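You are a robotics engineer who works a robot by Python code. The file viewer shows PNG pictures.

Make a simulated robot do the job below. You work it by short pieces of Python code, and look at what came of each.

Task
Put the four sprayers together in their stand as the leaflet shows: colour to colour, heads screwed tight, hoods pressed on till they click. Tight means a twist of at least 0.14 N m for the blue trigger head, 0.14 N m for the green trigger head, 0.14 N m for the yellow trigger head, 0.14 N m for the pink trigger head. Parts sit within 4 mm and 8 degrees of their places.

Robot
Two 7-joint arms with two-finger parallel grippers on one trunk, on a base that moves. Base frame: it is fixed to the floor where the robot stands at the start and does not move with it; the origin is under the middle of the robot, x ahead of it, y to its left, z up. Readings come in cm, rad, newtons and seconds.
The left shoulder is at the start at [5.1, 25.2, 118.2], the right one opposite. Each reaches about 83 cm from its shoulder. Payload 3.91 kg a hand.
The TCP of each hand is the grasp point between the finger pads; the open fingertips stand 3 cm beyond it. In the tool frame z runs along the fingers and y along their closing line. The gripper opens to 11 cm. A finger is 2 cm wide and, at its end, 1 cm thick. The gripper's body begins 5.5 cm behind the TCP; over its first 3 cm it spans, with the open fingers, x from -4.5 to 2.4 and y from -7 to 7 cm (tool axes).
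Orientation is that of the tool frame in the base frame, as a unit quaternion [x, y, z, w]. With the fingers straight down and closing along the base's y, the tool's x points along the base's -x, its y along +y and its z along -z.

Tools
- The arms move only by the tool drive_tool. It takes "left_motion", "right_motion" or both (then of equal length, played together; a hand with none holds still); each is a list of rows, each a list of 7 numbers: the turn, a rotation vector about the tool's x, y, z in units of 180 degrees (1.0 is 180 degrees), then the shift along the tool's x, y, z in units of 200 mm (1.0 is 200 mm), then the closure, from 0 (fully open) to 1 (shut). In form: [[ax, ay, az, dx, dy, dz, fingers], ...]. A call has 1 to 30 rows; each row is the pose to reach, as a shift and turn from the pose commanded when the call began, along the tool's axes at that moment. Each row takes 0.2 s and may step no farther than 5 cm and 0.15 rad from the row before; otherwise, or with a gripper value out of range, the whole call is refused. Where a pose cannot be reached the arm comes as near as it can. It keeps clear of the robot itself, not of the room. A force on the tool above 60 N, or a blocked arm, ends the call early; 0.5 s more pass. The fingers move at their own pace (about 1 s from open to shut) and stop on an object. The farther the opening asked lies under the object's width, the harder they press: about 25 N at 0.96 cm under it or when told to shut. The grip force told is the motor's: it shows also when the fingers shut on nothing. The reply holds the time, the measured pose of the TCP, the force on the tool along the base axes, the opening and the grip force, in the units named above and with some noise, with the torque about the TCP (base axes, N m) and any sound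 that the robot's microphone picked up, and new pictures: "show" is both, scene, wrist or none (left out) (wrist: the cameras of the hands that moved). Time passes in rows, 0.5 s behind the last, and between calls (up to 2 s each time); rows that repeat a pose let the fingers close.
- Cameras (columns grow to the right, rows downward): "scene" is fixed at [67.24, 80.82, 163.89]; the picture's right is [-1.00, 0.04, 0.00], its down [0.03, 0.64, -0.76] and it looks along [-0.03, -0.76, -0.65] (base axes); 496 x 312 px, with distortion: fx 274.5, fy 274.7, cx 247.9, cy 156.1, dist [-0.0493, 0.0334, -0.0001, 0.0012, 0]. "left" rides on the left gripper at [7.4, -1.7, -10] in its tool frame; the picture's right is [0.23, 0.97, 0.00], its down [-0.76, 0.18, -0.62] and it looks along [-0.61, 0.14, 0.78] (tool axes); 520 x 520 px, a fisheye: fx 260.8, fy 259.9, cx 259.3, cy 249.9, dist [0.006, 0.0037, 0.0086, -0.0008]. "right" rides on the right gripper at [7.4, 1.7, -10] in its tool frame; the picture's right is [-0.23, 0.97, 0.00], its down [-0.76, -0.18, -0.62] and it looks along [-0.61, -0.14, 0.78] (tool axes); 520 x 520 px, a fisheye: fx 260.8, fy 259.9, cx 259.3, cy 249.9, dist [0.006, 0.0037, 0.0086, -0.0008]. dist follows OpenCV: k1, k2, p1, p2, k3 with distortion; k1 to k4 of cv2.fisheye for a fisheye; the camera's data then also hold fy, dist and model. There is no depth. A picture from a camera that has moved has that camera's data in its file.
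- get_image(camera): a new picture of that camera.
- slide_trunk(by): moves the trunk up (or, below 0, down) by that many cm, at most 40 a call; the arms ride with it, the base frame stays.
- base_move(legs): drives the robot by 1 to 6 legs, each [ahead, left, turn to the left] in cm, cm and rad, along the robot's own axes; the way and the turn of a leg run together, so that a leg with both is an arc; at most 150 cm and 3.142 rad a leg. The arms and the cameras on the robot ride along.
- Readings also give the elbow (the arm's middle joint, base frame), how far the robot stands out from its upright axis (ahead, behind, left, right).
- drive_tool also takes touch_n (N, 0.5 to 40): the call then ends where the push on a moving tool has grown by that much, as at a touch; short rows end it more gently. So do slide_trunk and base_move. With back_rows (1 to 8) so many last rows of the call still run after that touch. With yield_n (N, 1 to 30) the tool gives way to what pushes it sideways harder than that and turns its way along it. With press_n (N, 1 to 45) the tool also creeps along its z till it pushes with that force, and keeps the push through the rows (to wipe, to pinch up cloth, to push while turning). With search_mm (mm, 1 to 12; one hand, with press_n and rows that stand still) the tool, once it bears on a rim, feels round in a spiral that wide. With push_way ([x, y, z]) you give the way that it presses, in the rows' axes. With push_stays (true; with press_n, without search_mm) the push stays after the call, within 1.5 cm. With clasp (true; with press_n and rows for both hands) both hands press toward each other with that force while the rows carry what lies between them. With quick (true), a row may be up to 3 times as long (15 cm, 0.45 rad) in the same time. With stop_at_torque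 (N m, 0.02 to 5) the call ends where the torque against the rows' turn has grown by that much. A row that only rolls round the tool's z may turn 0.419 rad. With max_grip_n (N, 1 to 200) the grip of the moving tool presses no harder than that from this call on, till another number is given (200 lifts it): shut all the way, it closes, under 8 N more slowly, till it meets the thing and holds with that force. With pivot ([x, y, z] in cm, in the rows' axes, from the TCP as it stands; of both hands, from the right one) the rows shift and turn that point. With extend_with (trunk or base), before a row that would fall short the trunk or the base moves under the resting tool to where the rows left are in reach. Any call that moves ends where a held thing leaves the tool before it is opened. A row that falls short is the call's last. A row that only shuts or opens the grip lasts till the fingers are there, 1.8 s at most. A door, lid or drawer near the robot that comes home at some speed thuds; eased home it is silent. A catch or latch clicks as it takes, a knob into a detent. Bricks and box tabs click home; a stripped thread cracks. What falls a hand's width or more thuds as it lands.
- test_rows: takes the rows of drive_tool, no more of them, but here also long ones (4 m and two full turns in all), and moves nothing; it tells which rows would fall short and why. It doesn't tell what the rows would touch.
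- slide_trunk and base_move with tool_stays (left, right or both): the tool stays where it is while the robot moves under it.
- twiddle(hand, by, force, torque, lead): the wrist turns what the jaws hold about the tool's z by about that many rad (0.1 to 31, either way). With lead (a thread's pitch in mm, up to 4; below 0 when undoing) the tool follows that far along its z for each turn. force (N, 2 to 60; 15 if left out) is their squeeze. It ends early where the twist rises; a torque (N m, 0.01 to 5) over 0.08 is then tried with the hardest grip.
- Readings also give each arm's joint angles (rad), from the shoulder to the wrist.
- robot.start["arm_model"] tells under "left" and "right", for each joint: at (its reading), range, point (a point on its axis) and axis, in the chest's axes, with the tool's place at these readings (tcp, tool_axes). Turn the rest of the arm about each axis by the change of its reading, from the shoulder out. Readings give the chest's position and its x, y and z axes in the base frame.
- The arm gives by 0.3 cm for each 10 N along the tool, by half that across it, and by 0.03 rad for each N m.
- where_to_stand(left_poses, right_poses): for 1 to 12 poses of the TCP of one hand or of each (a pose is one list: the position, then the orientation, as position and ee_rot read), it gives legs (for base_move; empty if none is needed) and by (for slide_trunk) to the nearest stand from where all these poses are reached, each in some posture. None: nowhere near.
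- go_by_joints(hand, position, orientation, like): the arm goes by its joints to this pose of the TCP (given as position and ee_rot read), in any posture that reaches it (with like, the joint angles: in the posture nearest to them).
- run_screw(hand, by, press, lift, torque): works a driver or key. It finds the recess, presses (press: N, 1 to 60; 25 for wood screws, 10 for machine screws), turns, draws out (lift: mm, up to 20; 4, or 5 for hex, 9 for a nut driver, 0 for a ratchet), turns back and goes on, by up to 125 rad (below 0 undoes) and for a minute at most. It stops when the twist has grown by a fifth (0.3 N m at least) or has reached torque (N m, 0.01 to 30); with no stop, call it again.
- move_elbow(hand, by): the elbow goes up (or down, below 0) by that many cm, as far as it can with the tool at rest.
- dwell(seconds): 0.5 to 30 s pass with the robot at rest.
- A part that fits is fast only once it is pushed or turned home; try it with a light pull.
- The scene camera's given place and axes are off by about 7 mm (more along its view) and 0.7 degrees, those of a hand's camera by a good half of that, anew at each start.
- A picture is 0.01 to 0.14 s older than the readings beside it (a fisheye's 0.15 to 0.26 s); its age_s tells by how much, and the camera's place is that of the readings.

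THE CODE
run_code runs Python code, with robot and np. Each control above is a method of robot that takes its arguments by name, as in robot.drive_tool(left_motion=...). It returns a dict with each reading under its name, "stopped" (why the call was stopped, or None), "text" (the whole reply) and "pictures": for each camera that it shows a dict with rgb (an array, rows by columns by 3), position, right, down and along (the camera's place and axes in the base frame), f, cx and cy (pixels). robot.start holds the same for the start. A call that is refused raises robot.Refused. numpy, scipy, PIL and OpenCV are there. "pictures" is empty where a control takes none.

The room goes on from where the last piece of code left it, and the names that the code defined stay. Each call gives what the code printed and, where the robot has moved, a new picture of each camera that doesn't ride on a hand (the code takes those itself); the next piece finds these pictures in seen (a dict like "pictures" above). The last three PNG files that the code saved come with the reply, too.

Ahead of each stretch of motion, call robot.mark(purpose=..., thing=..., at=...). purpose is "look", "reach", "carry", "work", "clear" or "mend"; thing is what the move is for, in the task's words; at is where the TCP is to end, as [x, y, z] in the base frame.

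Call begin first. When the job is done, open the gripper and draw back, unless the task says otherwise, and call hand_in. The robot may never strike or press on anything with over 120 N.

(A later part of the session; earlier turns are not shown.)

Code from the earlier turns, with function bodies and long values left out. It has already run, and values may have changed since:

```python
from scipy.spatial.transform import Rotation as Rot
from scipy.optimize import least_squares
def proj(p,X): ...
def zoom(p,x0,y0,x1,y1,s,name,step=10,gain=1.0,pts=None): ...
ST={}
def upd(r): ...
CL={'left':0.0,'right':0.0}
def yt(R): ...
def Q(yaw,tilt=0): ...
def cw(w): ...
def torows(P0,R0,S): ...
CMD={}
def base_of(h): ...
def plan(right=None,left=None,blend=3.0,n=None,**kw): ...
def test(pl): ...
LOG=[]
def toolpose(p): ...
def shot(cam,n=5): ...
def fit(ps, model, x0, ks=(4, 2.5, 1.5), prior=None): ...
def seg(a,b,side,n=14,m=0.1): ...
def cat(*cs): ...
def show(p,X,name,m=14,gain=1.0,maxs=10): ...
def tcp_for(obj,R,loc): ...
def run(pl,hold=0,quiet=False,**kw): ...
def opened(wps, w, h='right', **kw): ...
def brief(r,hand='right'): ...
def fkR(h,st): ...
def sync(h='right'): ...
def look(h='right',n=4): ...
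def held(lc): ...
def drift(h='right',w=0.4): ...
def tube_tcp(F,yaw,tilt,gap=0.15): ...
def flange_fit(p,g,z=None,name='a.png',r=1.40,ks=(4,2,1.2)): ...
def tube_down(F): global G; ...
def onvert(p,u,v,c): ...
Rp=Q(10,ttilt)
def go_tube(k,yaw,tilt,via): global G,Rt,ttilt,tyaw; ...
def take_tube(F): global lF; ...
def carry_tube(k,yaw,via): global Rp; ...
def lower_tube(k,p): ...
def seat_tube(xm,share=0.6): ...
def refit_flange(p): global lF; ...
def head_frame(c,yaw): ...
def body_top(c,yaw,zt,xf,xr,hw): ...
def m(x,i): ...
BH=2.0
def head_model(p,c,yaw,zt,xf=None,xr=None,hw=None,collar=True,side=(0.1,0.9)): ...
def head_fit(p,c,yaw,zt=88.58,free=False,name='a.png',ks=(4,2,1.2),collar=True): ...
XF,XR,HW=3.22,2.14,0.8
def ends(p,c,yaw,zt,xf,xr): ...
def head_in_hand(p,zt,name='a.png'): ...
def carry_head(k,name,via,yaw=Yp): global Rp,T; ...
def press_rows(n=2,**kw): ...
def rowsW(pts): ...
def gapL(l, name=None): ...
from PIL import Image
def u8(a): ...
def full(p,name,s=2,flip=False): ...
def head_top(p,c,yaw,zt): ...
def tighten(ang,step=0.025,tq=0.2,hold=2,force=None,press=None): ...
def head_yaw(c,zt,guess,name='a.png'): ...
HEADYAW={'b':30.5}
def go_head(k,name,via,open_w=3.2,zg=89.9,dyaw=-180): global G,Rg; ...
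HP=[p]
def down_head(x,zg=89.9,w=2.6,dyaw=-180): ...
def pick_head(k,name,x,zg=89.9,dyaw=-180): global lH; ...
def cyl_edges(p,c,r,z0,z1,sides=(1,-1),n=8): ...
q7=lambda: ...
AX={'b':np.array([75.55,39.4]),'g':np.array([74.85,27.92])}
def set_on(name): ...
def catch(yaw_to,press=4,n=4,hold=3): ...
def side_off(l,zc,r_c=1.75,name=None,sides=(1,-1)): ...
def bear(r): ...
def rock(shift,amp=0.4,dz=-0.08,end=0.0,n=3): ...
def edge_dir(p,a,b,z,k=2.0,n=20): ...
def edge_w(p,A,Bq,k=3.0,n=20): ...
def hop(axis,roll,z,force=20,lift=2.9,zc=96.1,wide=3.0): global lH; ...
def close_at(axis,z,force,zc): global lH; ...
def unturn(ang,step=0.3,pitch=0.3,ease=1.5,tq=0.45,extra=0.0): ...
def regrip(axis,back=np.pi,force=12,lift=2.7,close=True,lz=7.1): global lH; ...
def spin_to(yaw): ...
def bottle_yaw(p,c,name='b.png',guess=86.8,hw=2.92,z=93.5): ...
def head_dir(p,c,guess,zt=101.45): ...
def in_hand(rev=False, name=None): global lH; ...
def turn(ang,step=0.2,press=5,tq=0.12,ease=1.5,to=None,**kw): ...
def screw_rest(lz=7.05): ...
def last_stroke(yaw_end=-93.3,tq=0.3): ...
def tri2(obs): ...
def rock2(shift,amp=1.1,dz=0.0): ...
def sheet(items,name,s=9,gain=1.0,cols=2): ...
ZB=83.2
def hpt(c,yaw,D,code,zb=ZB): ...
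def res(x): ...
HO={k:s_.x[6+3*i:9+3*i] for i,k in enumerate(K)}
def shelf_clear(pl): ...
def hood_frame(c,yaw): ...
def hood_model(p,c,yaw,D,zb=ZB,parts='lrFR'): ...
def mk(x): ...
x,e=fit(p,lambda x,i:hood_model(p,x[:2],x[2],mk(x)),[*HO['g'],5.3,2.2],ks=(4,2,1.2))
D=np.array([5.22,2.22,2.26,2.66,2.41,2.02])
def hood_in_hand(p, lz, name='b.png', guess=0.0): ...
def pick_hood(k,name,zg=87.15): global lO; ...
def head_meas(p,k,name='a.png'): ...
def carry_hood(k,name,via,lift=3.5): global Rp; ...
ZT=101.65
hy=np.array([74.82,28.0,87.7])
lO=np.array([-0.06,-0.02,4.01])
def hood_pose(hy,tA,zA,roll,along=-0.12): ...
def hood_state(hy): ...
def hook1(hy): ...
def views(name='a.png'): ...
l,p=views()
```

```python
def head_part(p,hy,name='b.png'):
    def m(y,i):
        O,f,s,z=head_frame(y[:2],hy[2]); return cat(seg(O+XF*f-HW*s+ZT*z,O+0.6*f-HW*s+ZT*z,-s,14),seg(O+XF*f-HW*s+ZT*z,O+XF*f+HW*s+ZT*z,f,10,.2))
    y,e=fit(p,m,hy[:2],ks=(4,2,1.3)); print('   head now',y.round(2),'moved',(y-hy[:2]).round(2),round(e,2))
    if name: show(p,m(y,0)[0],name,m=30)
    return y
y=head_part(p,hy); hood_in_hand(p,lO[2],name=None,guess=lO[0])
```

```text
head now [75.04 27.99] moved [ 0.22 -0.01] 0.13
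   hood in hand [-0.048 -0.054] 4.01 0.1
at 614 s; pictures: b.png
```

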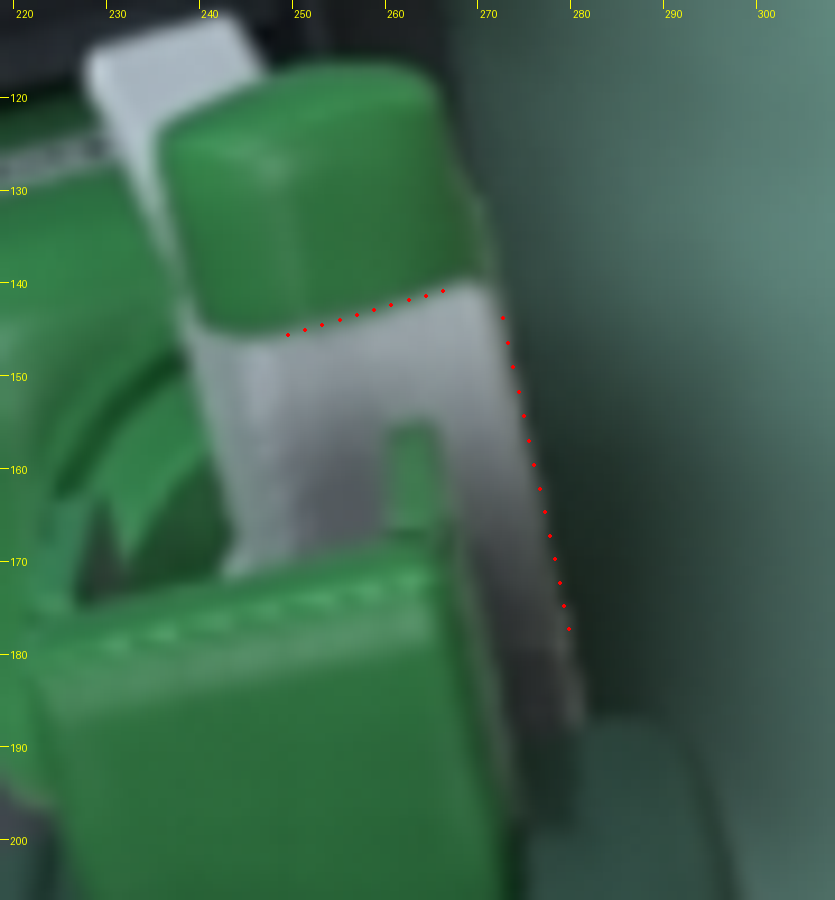

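```python
r=run(plan(right=[hood_pose(hy,-1.35,0.0,15,along=0.0),hood_pose(hy,-0.55,0.0,15,along=0.0)],v=0.4,ease=1,blend=0.1),hold=2); st=hood_state(hy)
l,p=views(); y=head_part(p,hy)
```

```text
t 614.9 | right [ 73.85  28.1  105.39] F [0.0, -0.3, 0.1] T [0.01, 0.04, 0.03] w 2.24 g 19.5
   yaw,tilt [-92.3  -0.2] q [1.937, 0.229, -1.463, 1.648, -1.808, 1.658, -0.084] elbow [62.93, -2.05, 120.14] err [-0.21  0.01 -0.35]
   along, tA, zA, zB, dyaw, pitch [-0.07 -0.69 -0.25  0.17  0.07  0.21]
   head now [75.01 27.9 ] moved [ 0.19 -0.1 ] 0.33
at 615 s; pictures: scene, a.png, b.png
```

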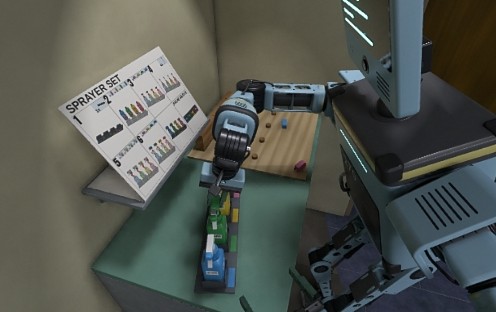

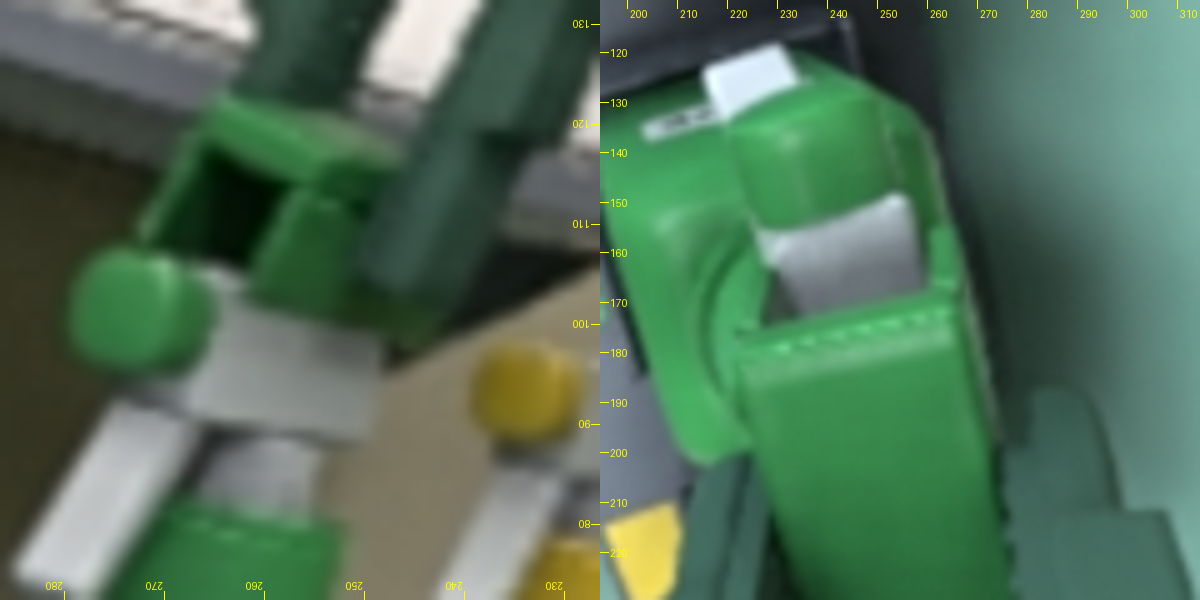

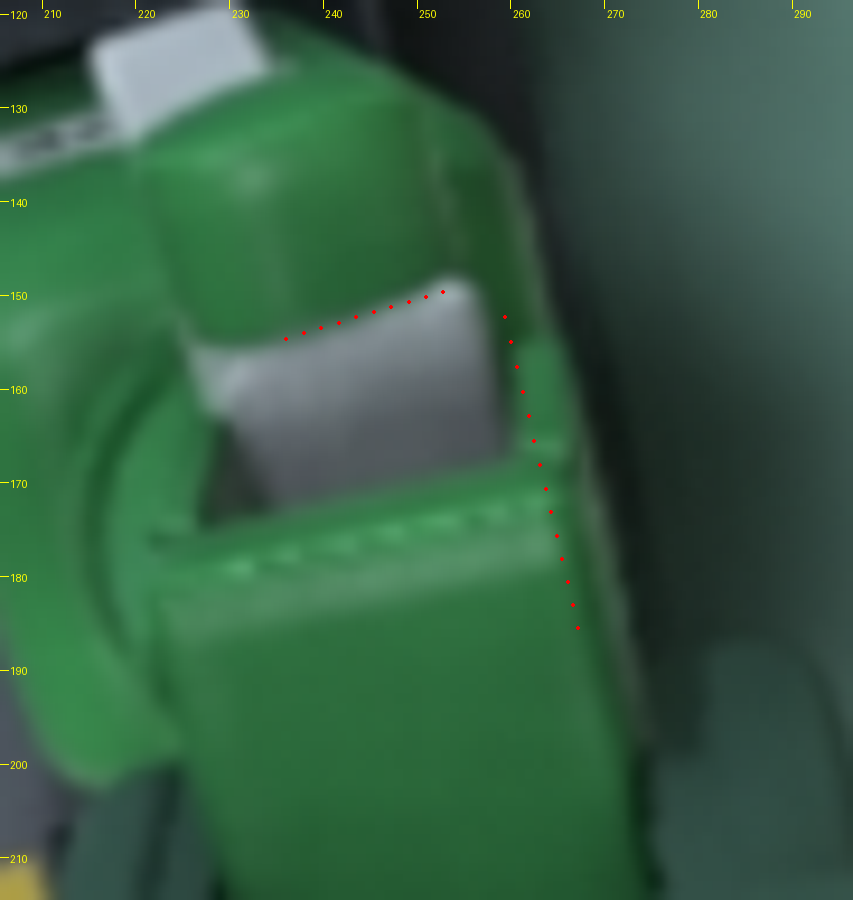

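```python
robot.mark(purpose='work',thing='green hood',at=list(hood_pose(hy,-0.83,-1.6,0)[0]))
r=run(plan(right=[hood_pose(hy,-0.52,-0.05,7.5,along=0.0),hood_pose(hy,-0.55,-0.25,0,along=0.0),hood_pose(hy,-0.65,-0.75,0,along=0.0)],v=0.5,w=0.06,ease=1,blend=0.1),touch_n=4); st=hood_state(hy)
l,p=views()
```

```text
t 616.5 | right [ 74.65  28.04 105.43] F [0.7, 0.9, 1.1] T [0.01, 0.06, -0.02] w 2.24 g 19.9
   >> stopped in row 5 (right hand): the force on the tool changed by as much as was asked; the commanded pose now lies on the row's line, as far along as the tool got
   yaw,tilt [-92.3  -0.1] q [1.92, 0.197, -1.424, 1.492, -1.676, 1.698, -0.197] elbow [63.16, -1.01, 119.77] err [-0.37 -0.01  0.52]
   cmd now [ 74.76  28.06 105.61] [-92.3   0. ]
   along, tA, zA, zB, dyaw, pitch [-0.05 -0.68 -0.26 -0.11 -0.01  0.04]
at 616 s; pictures: scene, a.png
```

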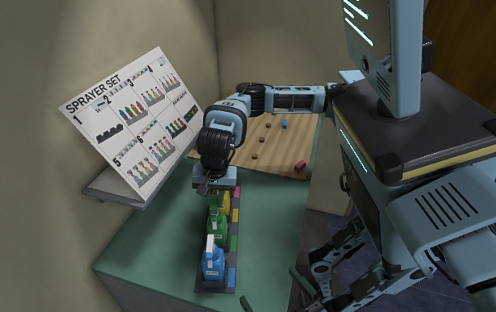

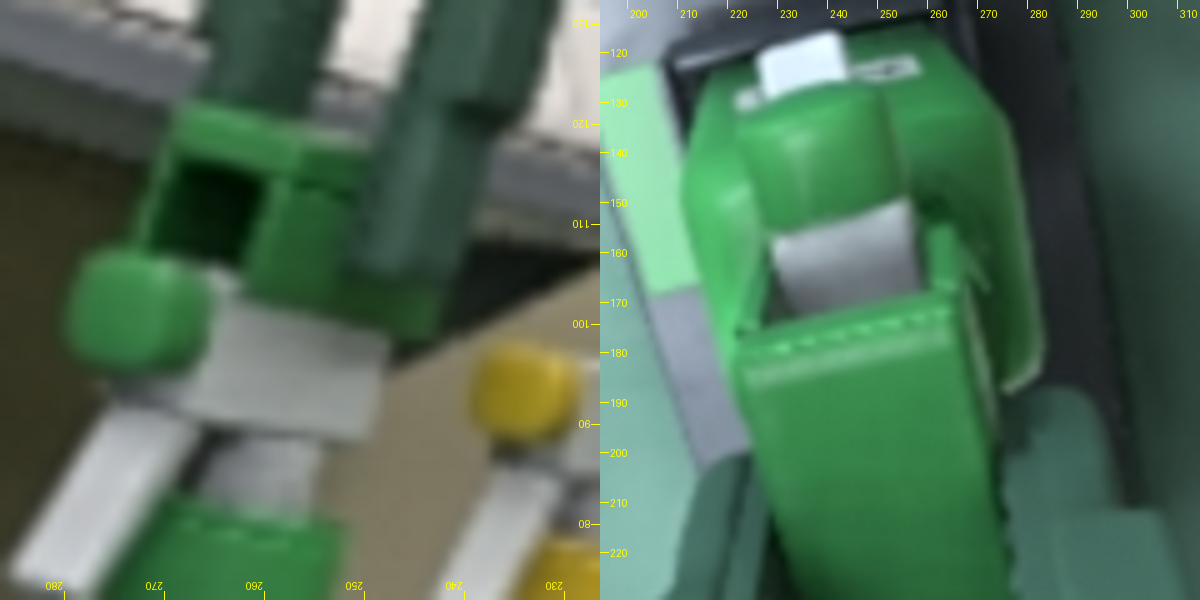

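```python
ZT=101.39; sync()
r=run(plan(right=[hood_pose(hy,-0.9,0.15,8,along=-0.05),hood_pose(hy,-1.35,0.1,13,along=-0.05),hood_pose(hy,-1.35,-0.2,14,along=-0.05),hood_pose(hy,-0.6,-0.2,14,along=-0.05)],v=0.45,w=0.08,ease=1,blend=0.12),hold=1); st=hood_state(hy)
l,p=views()
```

```text
t 618.3 | right [ 74.03  28.09 105.34] F [-0.6, -0.3, 6.4] T [-0.2, -0.03, -0.03] w 2.24 g 19.5
   yaw,tilt [-92.3   0.1] q [1.936, 0.22, -1.459, 1.616, -1.787, 1.665, -0.103] elbow [62.98, -1.69, 120.24] err [-0.05  0.05  0.05]
   along, tA, zA, zB, dyaw, pitch [-0.16 -0.6  -0.03  0.35 -0.15 -0.09]
at 618 s; pictures: scene, a.png
```

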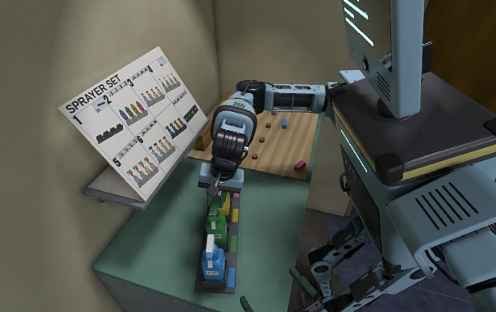

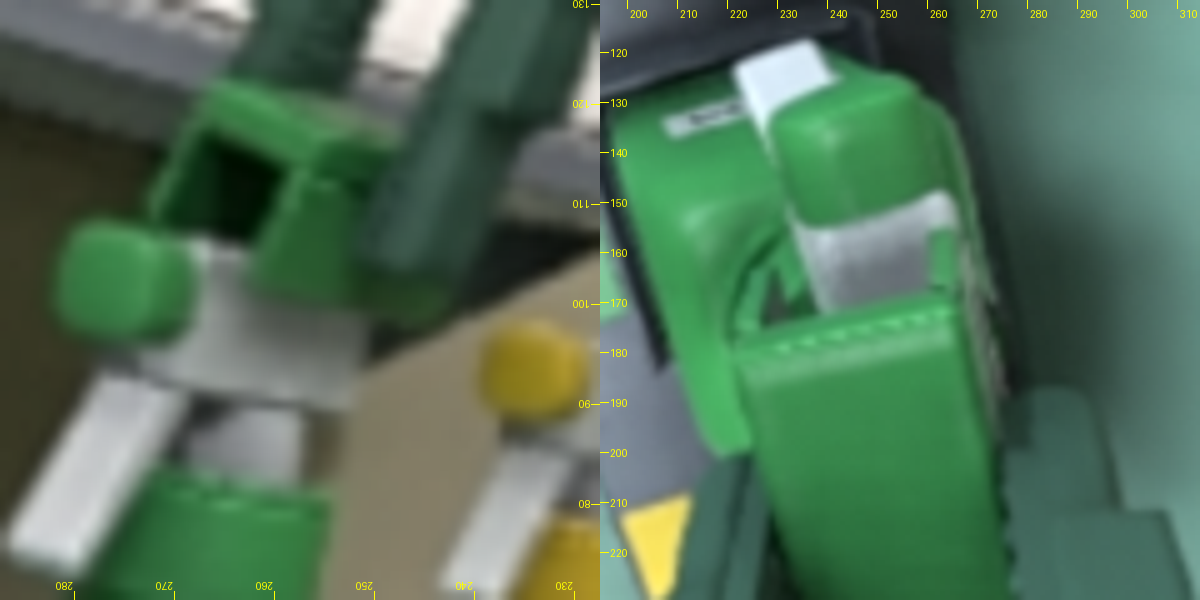

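```python
Fs=[];Ts=[]
for i in range(2):
    r=upd(robot.dwell(seconds=0.5)); Fs.append(r['right_mean force']); Ts.append(r['right_wrist_torque'])
F=np.mean(Fs,0); T=np.mean(Ts+[LOG[-1]['right_wrist_torque']],0); print(Fs,Ts)
P,R=fkR('right',ST); rz=(101.45-P[2])/100
cx=(rz*F[0]-T[1])/F[2]*100; cy=(T[0]+rz*F[1])/F[2]*100; print('contact',P[:2]+[cx,cy],'tcp',P.round(2),'head',hy)
l=shot('left',10); p=look(n=10); hood_in_hand(p,lO[2],name=None,guess=lO[0])
c=np.round(proj(l,[*hy[:2],ZT])[0]).astype(int)
H=[P+R.apply(lO+[x,y,z]) for x in(-2.62,2.62) for y in(-1.15,1.15) for z in(0,)]+[P+R.apply(lO+[x,-1.15,-z]) for x,z in((-2.62,2.26),(2.62,2.41))]
f,s=hood_frame(0,hy[2]); Hd=[np.r_[hy[:2],z]+x*f+y*s for x in(-XR,XF) for y in(0.8,) for z in(101.45,99.45)]
zoom(l,c[0]-30,c[1]-30,c[0]+30,c[1]+30,16,'a.png',gain=1.7,pts=proj(l,np.array(H+Hd))).rotate(180).save('a.png')
zoom(p,205,135,295,275,7,'b.png',gain=1.5,pts=proj(p,np.array(H)))
```

```text
[[-0.88, -0.25, 6.08], [-0.41, -0.32, 5.73]] [[0.02, -0.13, 0.0], [0.05, -0.15, 0.02]]
contact [76.27088452 27.49683103] tcp [ 74.08  28.03 105.52] head [74.82 28.   87.7 ]
   hood in hand [-0.049 -0.042] 4.01 0.16
at 619 s; pictures: scene, a.png, b.png
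```

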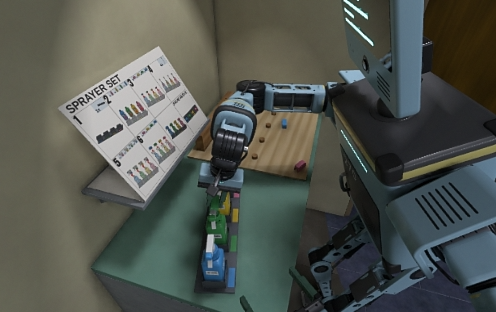

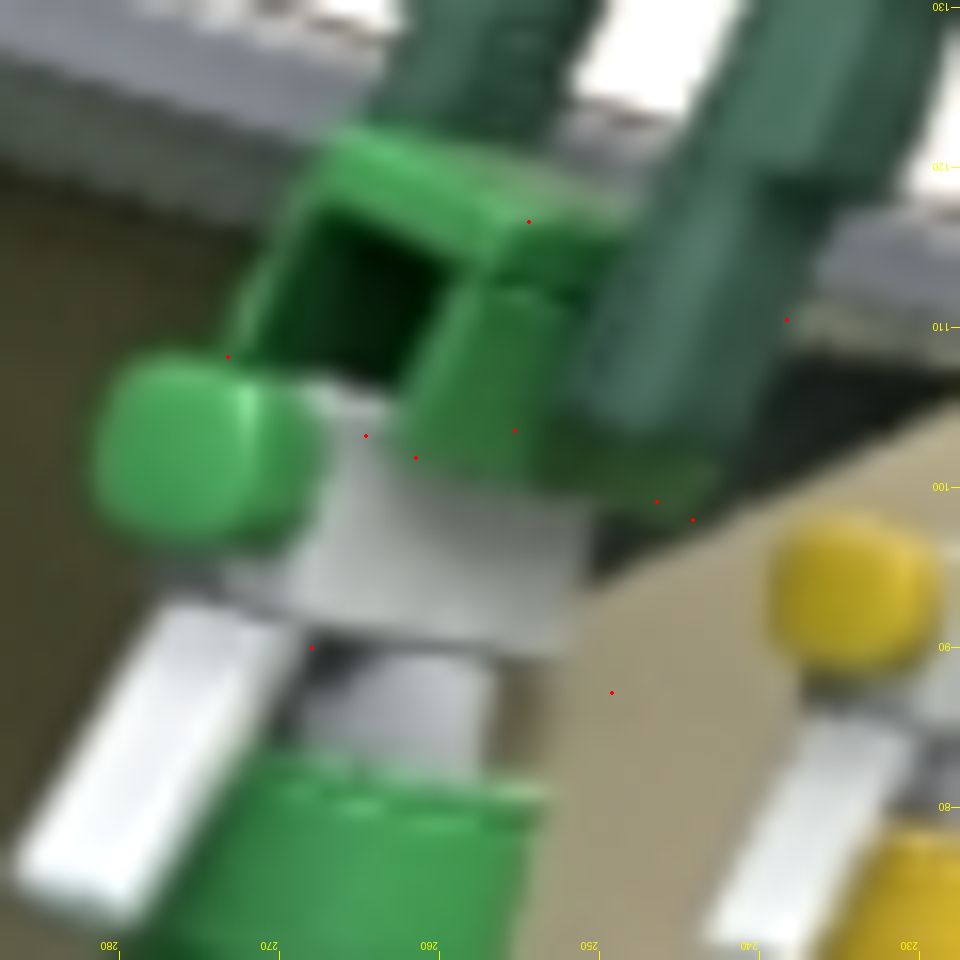

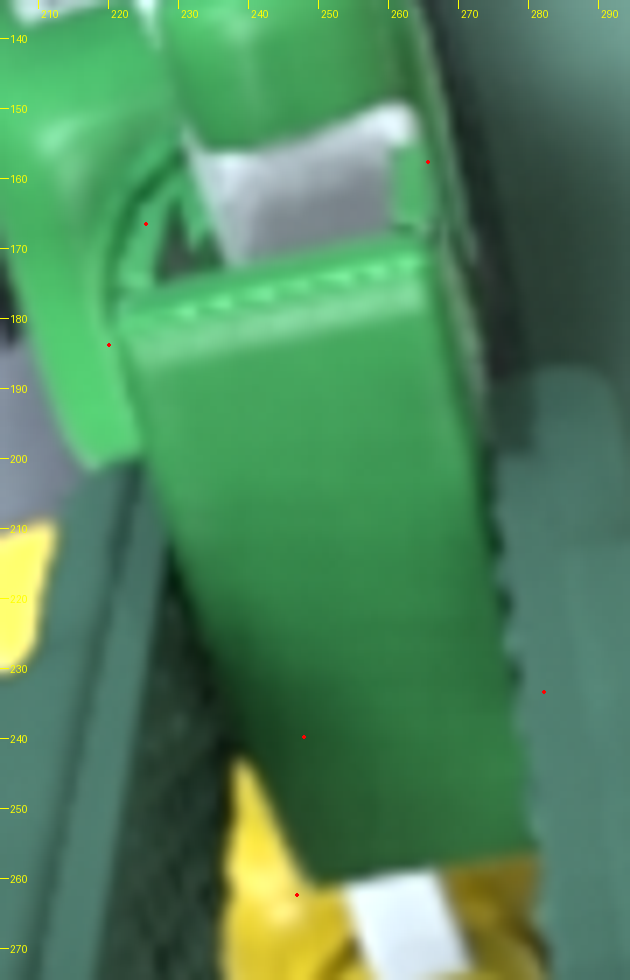

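```python
ZT=101.72; P,R=sync(); f,s=hood_frame(0,hy[2])
r=run(plan(right=[(P+[0,0,0.38],R),(P+[0,0,0.38]+0.1*s+0.05*f,R)],v=0.3,ease=1,blend=0.05),hold=2); st=hood_state(hy)
l,p=views()
```

```text
t 620.4 | right [ 73.94  28.05 105.47] F [0.2, -0.9, 0.1] T [0.02, -0.01, 0.0] w 2.24 g 19.6
   yaw,tilt [-92.4  -0.1] q [1.937, 0.218, -1.454, 1.618, -1.78, 1.669, -0.101] elbow [63.06, -1.53, 120.34] err [-0.04 -0.04 -0.43]
   along, tA, zA, zB, dyaw, pitch [ 0.07 -0.75 -0.26  0.12 -0.03  0.02]
at 620 s; pictures: scene, a.png
```

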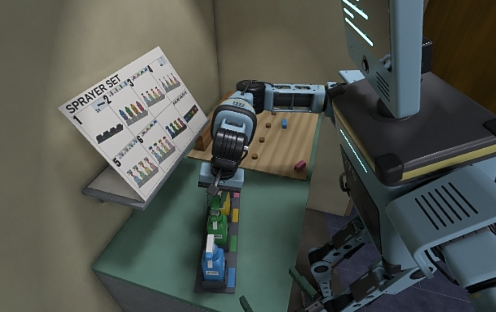

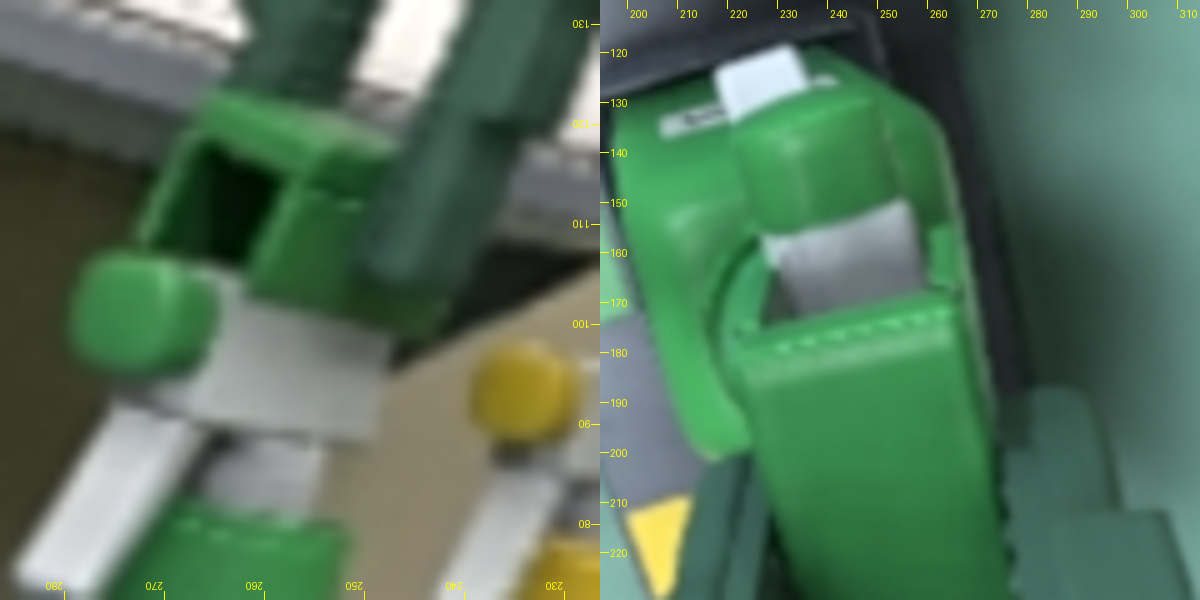

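```python
sync()
r=run(plan(right=[hood_pose(hy,-0.76,-0.27,7,along=0.05),hood_pose(hy,-0.8,-0.35,0,along=0.05),hood_pose(hy,-0.83,-0.9,0,along=0.05)],v=0.4,w=0.06,ease=1,blend=0.1),touch_n=5); st=hood_state(hy)
l,p=views()
```

```text
t 622.2 | right [ 74.69  28.06 104.79] F [-0.7, -0.2, -0.6] T [0.04, 0.01, 0.01] w 2.24 g 19.9
   yaw,tilt [-92.4  -0.2] q [1.902, 0.178, -1.41, 1.415, -1.618, 1.719, -0.246] elbow [63.11, -0.33, 119.24] err [-0.15 -0.05 -0.04]
   along, tA, zA, zB, dyaw, pitch [ 0.01 -0.89 -0.88 -0.87 -0.06  0.17]
at 622 s; pictures: scene, a.png
```

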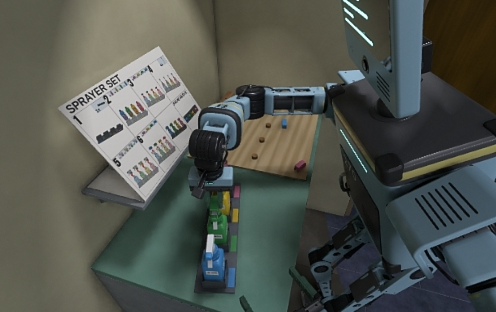

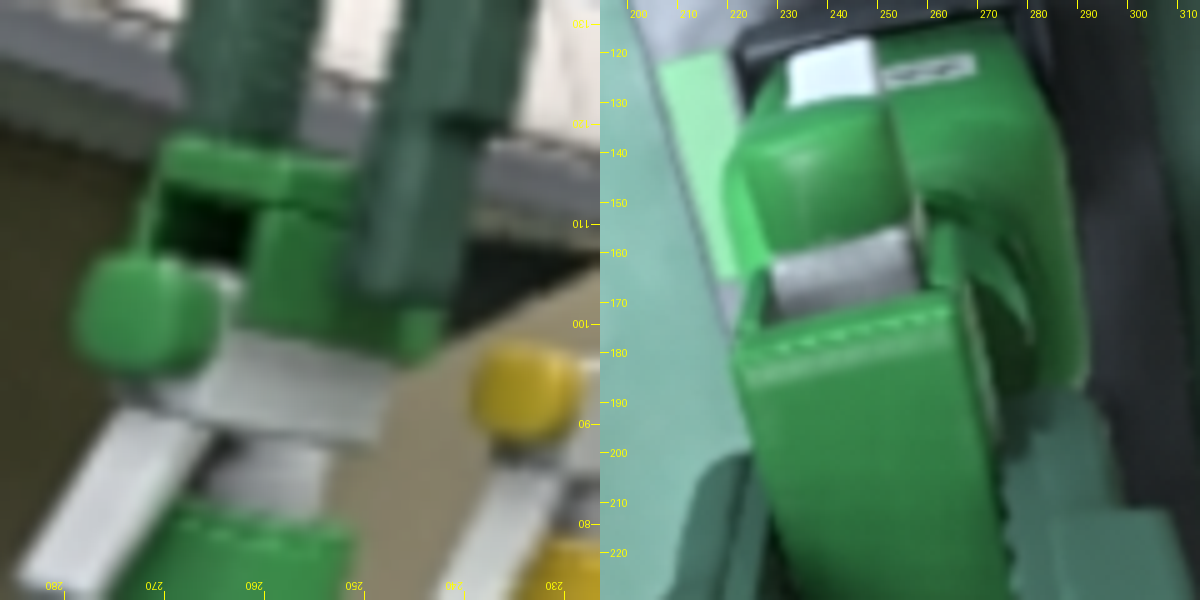

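```python
def front_rel(p,zt=None):
    # head's front top edge along the tool's x, from the hood's centre
    P,R=toolpose(p); yw=yt(R)[0]+180; zt=zt or ZT; f,s=hood_frame(0,yw); C=P+R.apply(lO); C[2]=zt
    best=None
    for g in(2.8,3.1,3.4):
        y,e=fit(p,lambda y,i:seg(C+y[0]*f-0.6*s,C+y[0]*f+0.6*s,f,10,.1),[g],ks=(2.5,1.3)); X,Xs=seg(C+y[0]*f-0.6*s,C+y[0]*f+0.6*s,f,10,.1)
        uv=proj(p,X-0.1*f); uv2=proj(p,X+0.1*f); I=lambda q:np.array([p['rgb'][int(round(v)),int(round(u))] for u,v in q]).mean(0)
        sat=lambda c:(c.max()-c.min())/(c.max()+1); sc=sat(I(uv2))-sat(I(uv))
        if best is None or sc>best[0]: best=(sc,y[0])
    print('   head front is',round(best[1],3),'ahead of the hood centre (score %.2f)'%best[0]); return best[1]
a0=front_rel(p)
sync(); r=run(plan(right=[hood_pose(hy,-0.83,-0.95,0,along=0.42),hood_pose(hy,-0.83,-1.15,0,along=0.42)],v=0.25,ease=1,blend=0.05),hold=1,touch_n=5); st=hood_state(hy)
l,p=views(); a1=front_rel(p)
```

```text
head front is 3.152 ahead of the hood centre (score 0.40)
t 623.4 | right [ 75.02  28.37 104.49] F [-0.4, -1.3, 0.5] T [0.04, -0.03, 0.01] w 2.24 g 19.6
   yaw,tilt [-92.3  -0.1] q [1.899, 0.166, -1.415, 1.398, -1.623, 1.714, -0.251] elbow [62.94, 0.19, 119.01] err [ 0.16 -0.11 -0.09]
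   along, tA, zA, zB, dyaw, pitch [ 0.35 -0.73 -1.21 -1.21 -0.08  0.08]
   head front is 3.209 ahead of the hood centre (score 0.41)
at 623 s; pictures: scene, a.png
```

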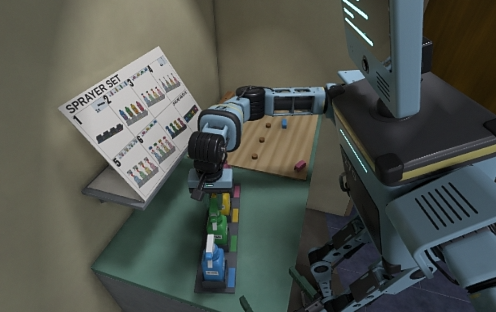

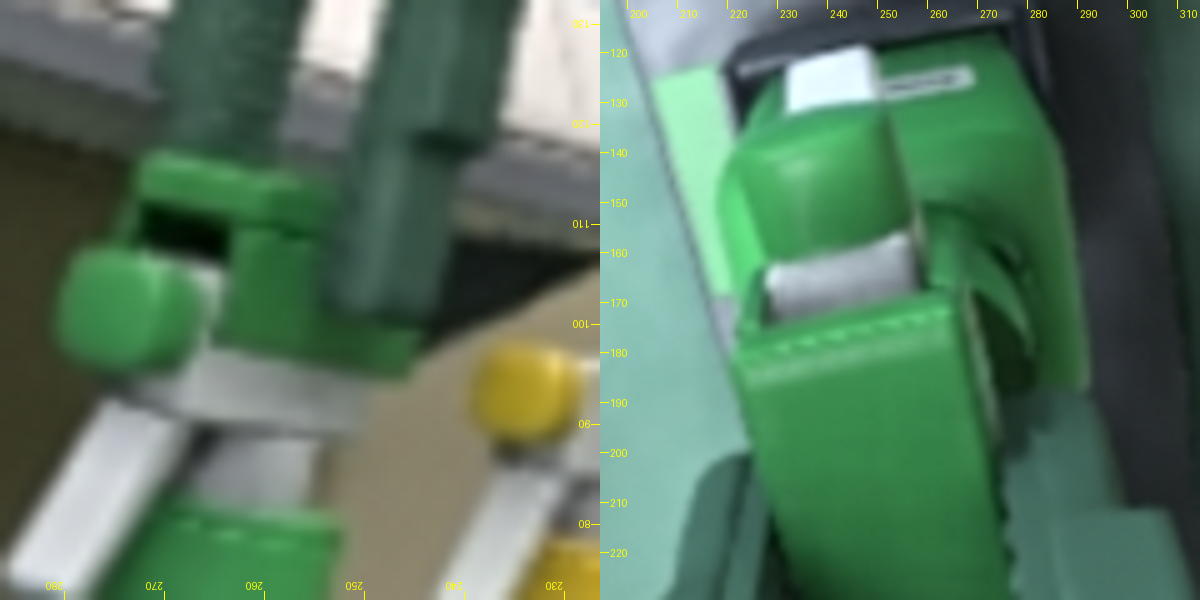

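```python
def press_home(back=0.2,side=0.0,n=8,force=15):
    P,R=sync(); z0=P[2]
    rows=[[0,0,0,-back*min(1,(i+1)/2)/20,side*min(1,(i+1)/2)/20,0,CL['right']] for i in range(n)]
    r=upd(robot.drive_tool(right_motion=rows,press_n=force)); LOG.append(r); brief(r); sync(); hood_state(hy)
    print([ln for ln in r['text'].split('\n') if 'sound' in ln or 'click' in ln or 'heard' in ln]); return r
r=press_home(0.22,-0.08)
l,p=views()
```

```text
t 625.2 | right [ 74.75  28.3  103.88] F [-0.5, -0.7, 13.4] T [-0.08, 0.16, 0.0] w 2.24 g 19.5
   >> heard: snap
   along, tA, zA, zB, dyaw, pitch [ 0.13 -0.79 -1.9  -1.89 -0.03  0.06]
['heard: snap']
at 625 s; pictures: scene, a.png
```

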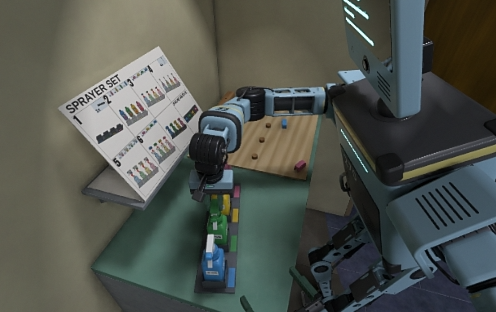

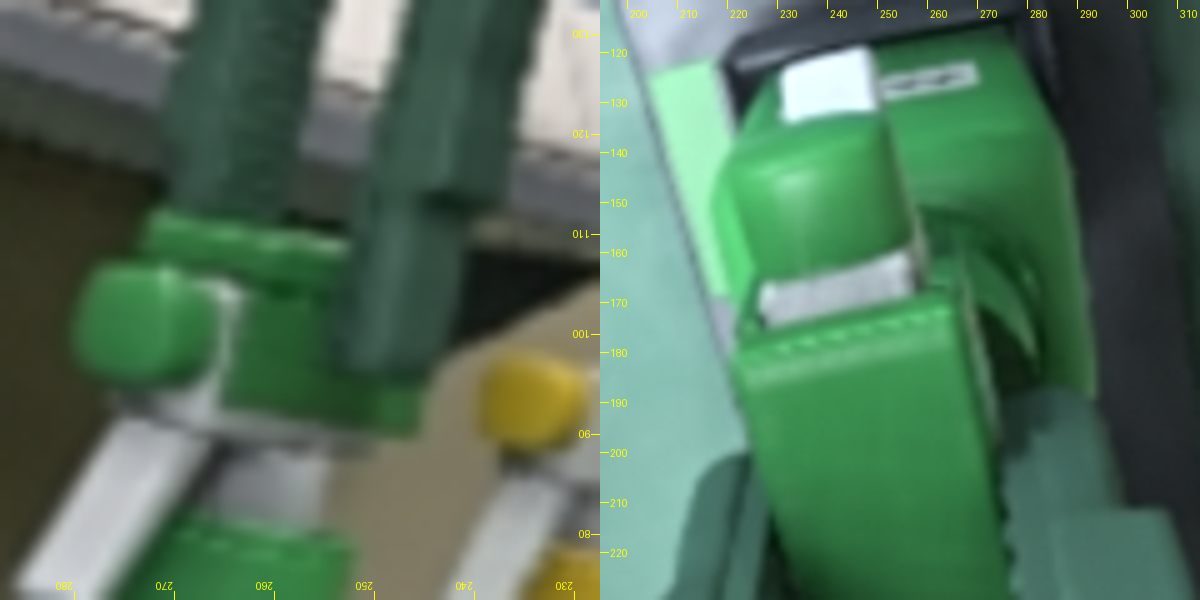

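```python
def pull_check(up=0.85):
    p0=look(); a0=front_rel(p0,held(lO)[2]+1.85); l0=shot('left'); P,R=sync()
    r=run(plan(right=[(P+[0,0,up],R)],v=0.35,ease=1),hold=2); st=hood_state(hy); print('   mean force',r.get('right_mean force'))
    l,p=views(); a1=front_rel(p,held(lO)[2]+1.85); return st
st=pull_check()
```

```text
head front is 3.217 ahead of the hood centre (score 0.44)
t 626.5 | right [ 74.94  28.1  104.07] F [0.1, 0.6, -0.7] T [-0.05, 0.05, 0.01] w 2.24 g 19.7
   yaw,tilt [-92.3   0.1] q [1.894, 0.173, -1.419, 1.405, -1.625, 1.71, -0.253] elbow [63.32, -0.14, 119.07] err [ 0.07 -0.08 -0.62]
   along, tA, zA, zB, dyaw, pitch [-0.04 -0.72 -1.58 -1.58  0.02  0.01]
   mean force [-0.08, -0.1, -0.15]
   head front is 3.216 ahead of the hood centre (score 0.44)
at 627 s; pictures: scene, a.png
```

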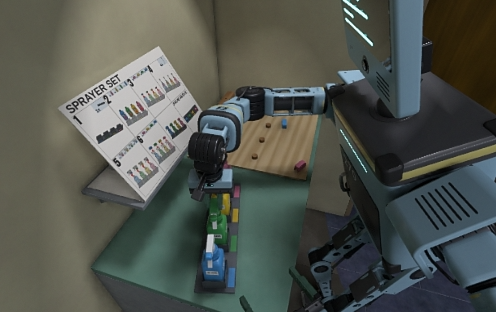

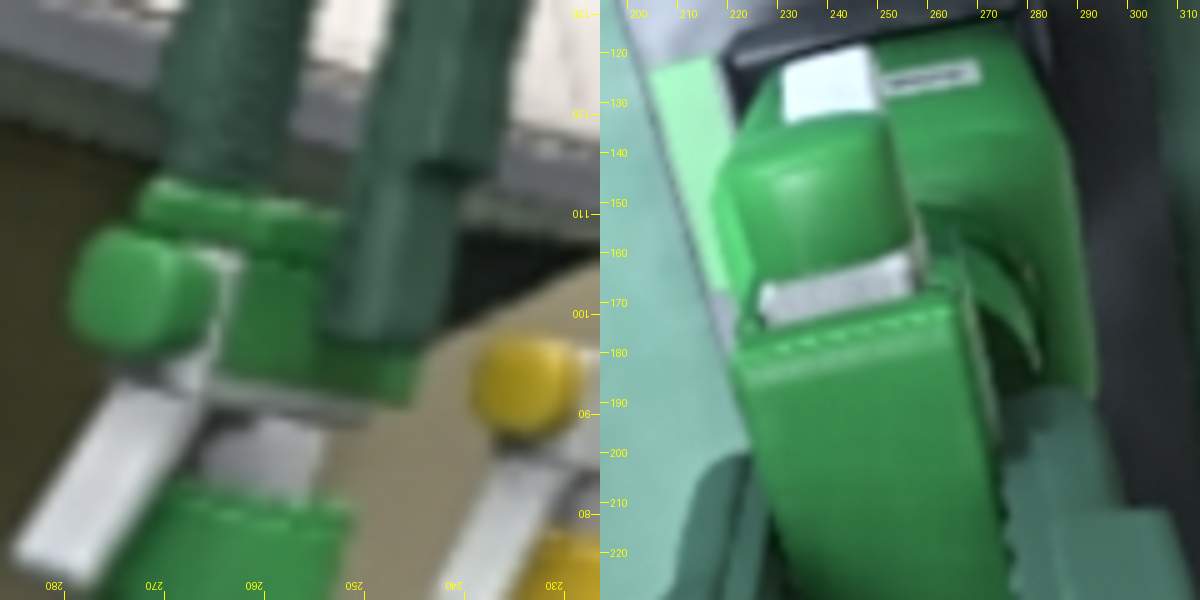

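```python
best=None
for g in(-110,-100,-92):
    obsb={'Rlb':(188.7,180),'Rrb':(170,191),'Rlt':(184,191),'Rrt':(165,201.5)}
    y=least_squares(lambda y:np.concatenate([proj(HP[0],hpt(y[:2],y[2],D,c)[None])[0]-uv for c,uv in obsb.items()]),[43.3,-39.8,g]).x
    y,e=fit(HP[0],lambda y,i:hood_model(HP[0],y[:2],y[2],D,parts='rR'),y,ks=(3,2,1.2)); print(y.round(2),e)
show(HP[0],np.vstack([hood_model(HP[0],y[:2],y[2],D)[0]]),'a.png',m=15)
```

```text
[ 43.52 -40.   -97.81] 0.03801386577785462
[ 43.52 -40.   -97.81] 0.03801388203582826
[ 43.52 -40.   -97.81] 0.0380138605734464
at 627 s; pictures: a.png
```

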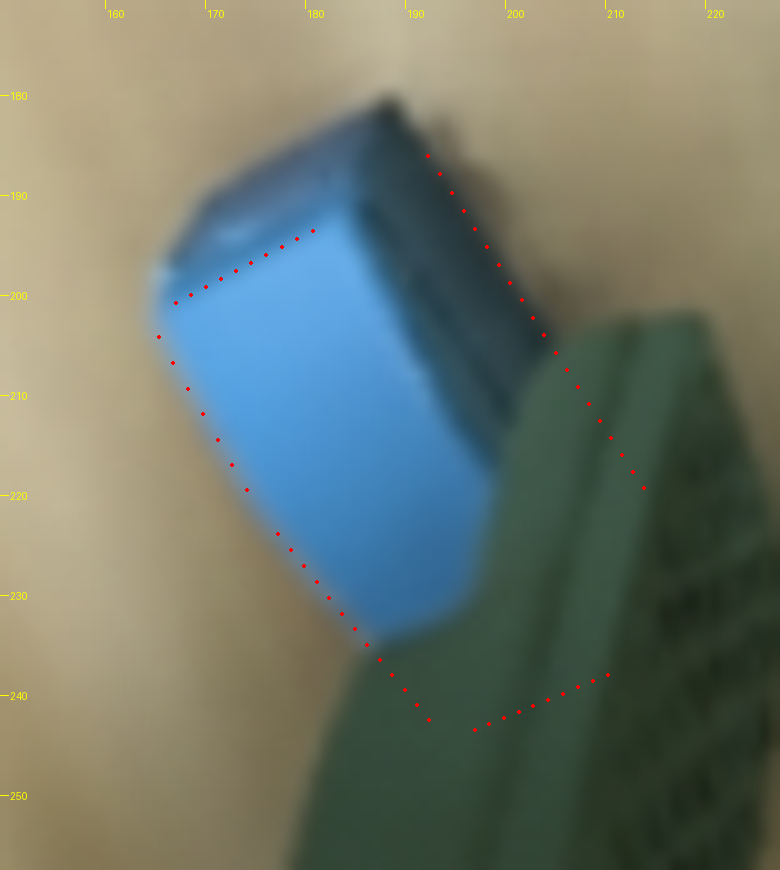

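```python
HO['b']=y.copy(); OPEN=3.6
def set_down(dz):
    P,R=sync(); return run(plan(right=[(P+[0,0,dz],R)],v=0.3,ease=0.5),quiet=True)
def go_hood(k,name,via,prev,lift=4.0):
    P0,R0_=base_of('right'); Rg=Q(HO[k][2]-180); G=np.array([*HO[k][:2],87.2])
    pl=opened([(P0+[0,0,lift],R0_)]+via+[(G+[0,0,5.0],Rg,cw(4.2))],OPEN,blend=3,ease=2.5,w=0.146); t=test(pl); cl=shelf_clear(pl); print('clear',cl)
    if 'every row' not in t['text'] or cl[0]<1.2: return None
    robot.mark(purpose='clear',thing=prev,at=list(P0+[0,0,lift])); robot.mark(purpose='reach',thing=name,at=list(G))
    run(pl,hold=2); p=look(n=8); HP.append(p)
    x,e=fit(p,lambda x,i:hood_model(p,x[:2],x[2],D),HO[k],ks=(5,2.5,1.2)); print('hood',x.round(2),round(e,2))
    show(p,hood_model(p,x[:2],x[2],D)[0],'a.png',m=25,gain=1.3); full(p,'c.png')
    return p,x,e
r=set_down(-0.33); brief(r)
out=go_hood('b','blue hood',[([68,10,107.5],Q(-135)),([60,-15,103],Q(-200)),([48,-35,96],Q(-262))],'green hood')
```

```text
t 627.2 | right [ 74.82  28.13 103.86] F [-0.6, 0.1, 3.8] T [-0.01, 0.02, -0.01] w 2.24 g 19.6
Traceback (most recent call last):
  File "code194", line 14, in <module>
    out=go_hood('b','blue hood',[([68,10,107.5],Q(-135)),([60,-15,103],Q(-200)),([48,-35,96],Q(-262))],'green hood')
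  File "code194", line 6, in go_hood
    pl=opened([(P0+[0,0,lift],R0_)]+via+[(G+[0,0,5.0],Rg,cw(4.2))],OPEN,blend=3,ease=2.5,w=0.146); t=test(pl); cl=shelf_clear(pl); print('clear',cl)
TypeError: opened() got multiple values for argument 'w'
at 627 s; pictures: scene
```

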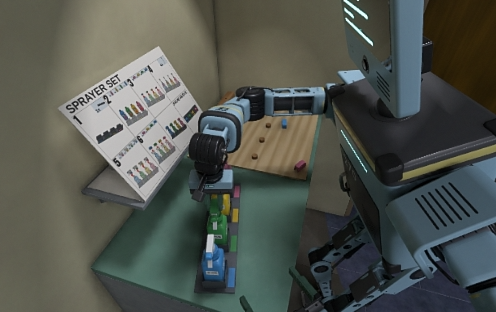

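```python
def go_hood(k,name,via,prev,lift=4.0):
    P0,R0_=base_of('right'); Rg=Q(HO[k][2]-180); G=np.array([*HO[k][:2],87.2])
    pl=opened([(P0+[0,0,lift],R0_)]+via+[(G+[0,0,5.0],Rg,cw(4.2))],OPEN,blend=3,ease=2.0); t=test(pl); cl=shelf_clear(pl); print('clear',cl)
    if 'every row' not in t['text'] or cl[0]<1.2: return None
    robot.mark(purpose='clear',thing=prev,at=list(P0+[0,0,lift])); robot.mark(purpose='reach',thing=name,at=list(G))
    run(pl,hold=min(2,max(0,30-len(pl['right'][0])))); p=look(n=8); HP.append(p)
    x,e=fit(p,lambda x,i:hood_model(p,x[:2],x[2],D),HO[k],ks=(5,2.5,1.2)); print('hood',x.round(2),round(e,2))
    show(p,hood_model(p,x[:2],x[2],D)[0],'a.png',m=25,gain=1.3); full(p,'c.png')
    return p,x,e
out=go_hood('b','blue hood',[([68,10,107.8],Q(-135)),([60,-15,103],Q(-200)),([48,-35,96],Q(-262))],'green hood')
```

```text
27 rows: right hand would fall short: row 26, 27 (row 26: joint 7 at its end (1 is at the shoulder); short by 0.9 cm and 1.815 rad; another posture of the arm reaches the last pose; with extend_with the robot looks for a place from which the rows are in reach)
clear [ 9.2 22.7]
at 627 s; pictures: scene
```

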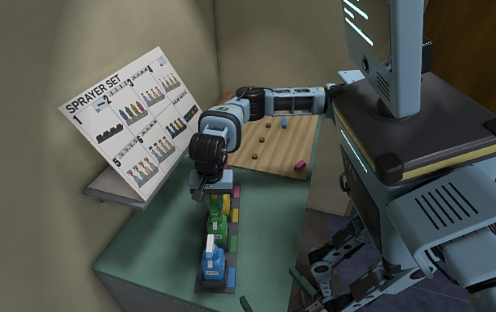

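```python
_torows=torows
def torows(P,R,S):
    rows=[list(map(float,x)) for x in _torows(P,R,S)]; prev=np.zeros(3)
    for x in rows:
        v=np.array(x[:3]); n=np.linalg.norm(v)
        if n>1e-6:
            alt=v*(1-2/n)
            if np.linalg.norm(alt-prev)<np.linalg.norm(v-prev): v=alt
        x[:3]=list(map(float,v)); prev=v
    return rows
out=go_hood('b','blue hood',[([68,10,107.8],Q(-135)),([60,-15,103],Q(-200)),([48,-35,96],Q(-262))],'green hood')
```

```text
27 rows: every row is in reach
clear [ 9.2 22.7]
t 633.3 | right [ 43.24 -39.97  92.37] F [0.7, -0.6, 0.4] T [0.02, -0.03, 0.01] w 4.23 g 0.0
   yaw,tilt [82.1 -0. ] q [1.751, 2.138, -1.751, 1.829, -1.564, 1.236, 1.44] elbow [16.12, -29.63, 121.67] err [-0.28  0.03  0.17]
hood [ 43.51 -39.99 -97.37] 0.19
at 633 s; pictures: scene, a.png, c.png
```

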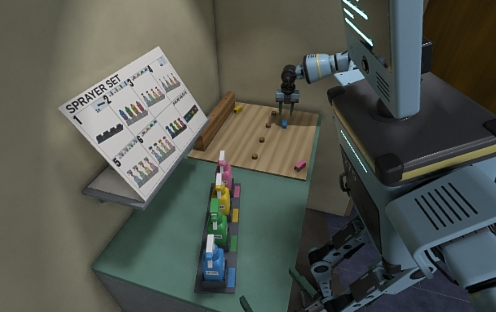

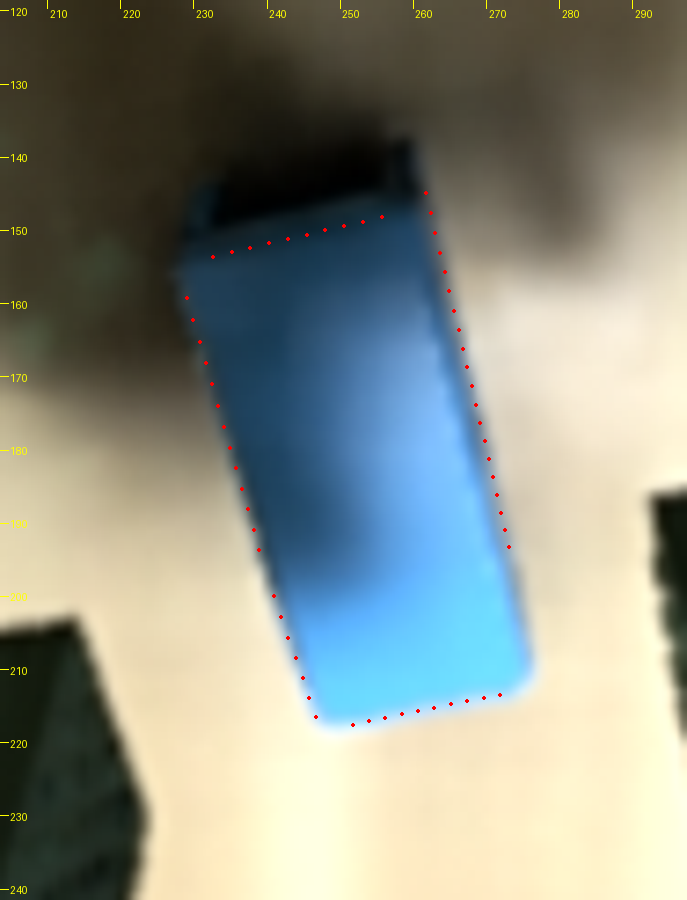

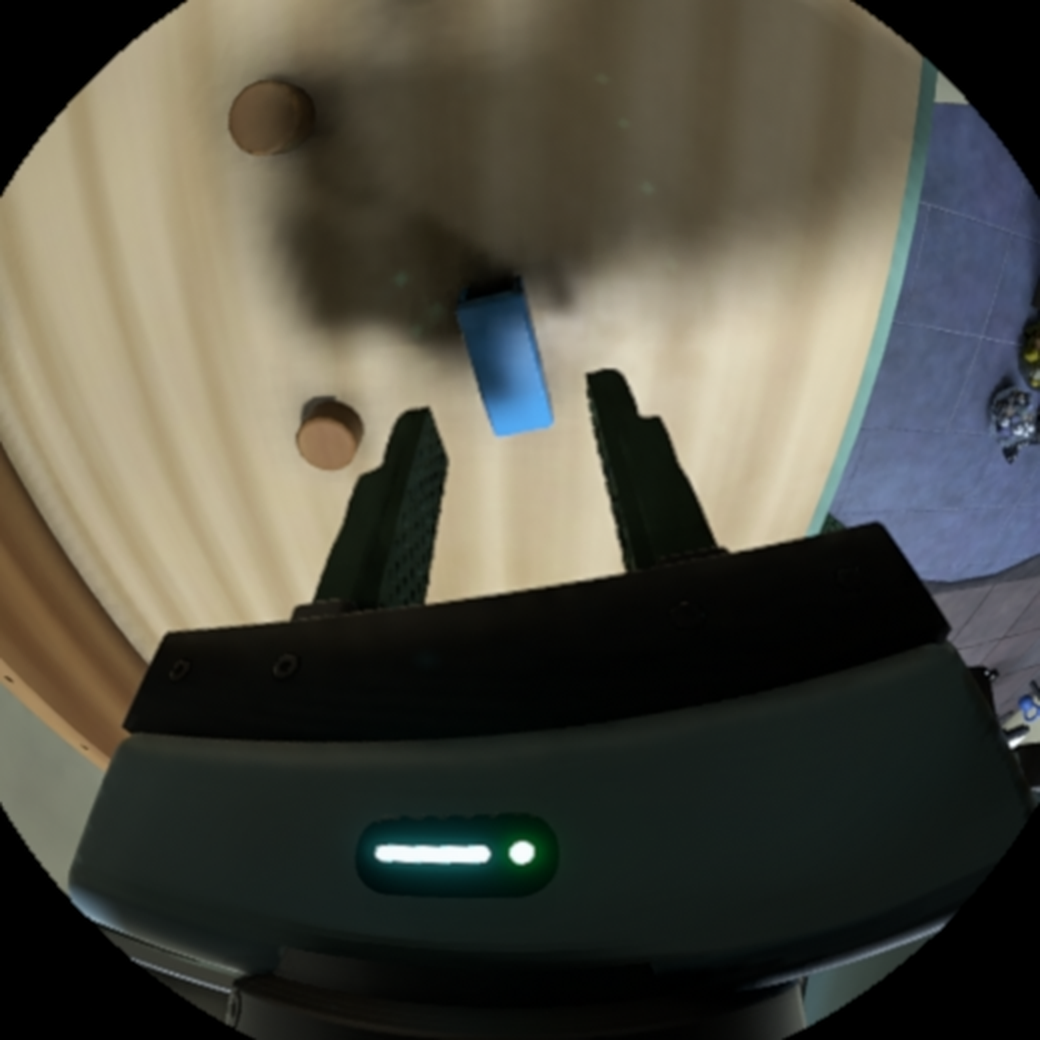

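```python
HO['b']=out[1].copy()
p=pick_hood('b','blue hood')
```

```text
t 634.6 | right [ 43.7  -39.88  86.95] F [0.2, 0.4, -0.6] T [-0.01, -0.01, 0.0] w 3.28 g 0.0
   yaw,tilt [82.5  0. ] q [1.773, 2.068, -1.92, 1.775, -1.595, 1.079, 1.454] elbow [18.3, -30.29, 120.44] err [ 0.19  0.11 -0.2 ]
tcp [ 43.71 -39.85  86.96] [82.5  0.1]
hood [ 43.49 -39.89 -95.94] 0.14
offset in tool [ 0.07  0.21 -0.  ]
t 635.5 | right [ 43.64 -39.93  86.92] F [0.1, 0.2, 0.0] T [-0.03, 0.01, -0.01] w 2.25 g 19.7
   hood in hand [-0.027 -0.072] 3.89 0.21
tilt [8.246e+01 1.000e-02]
at 636 s; pictures: scene, a.png, b.png
```

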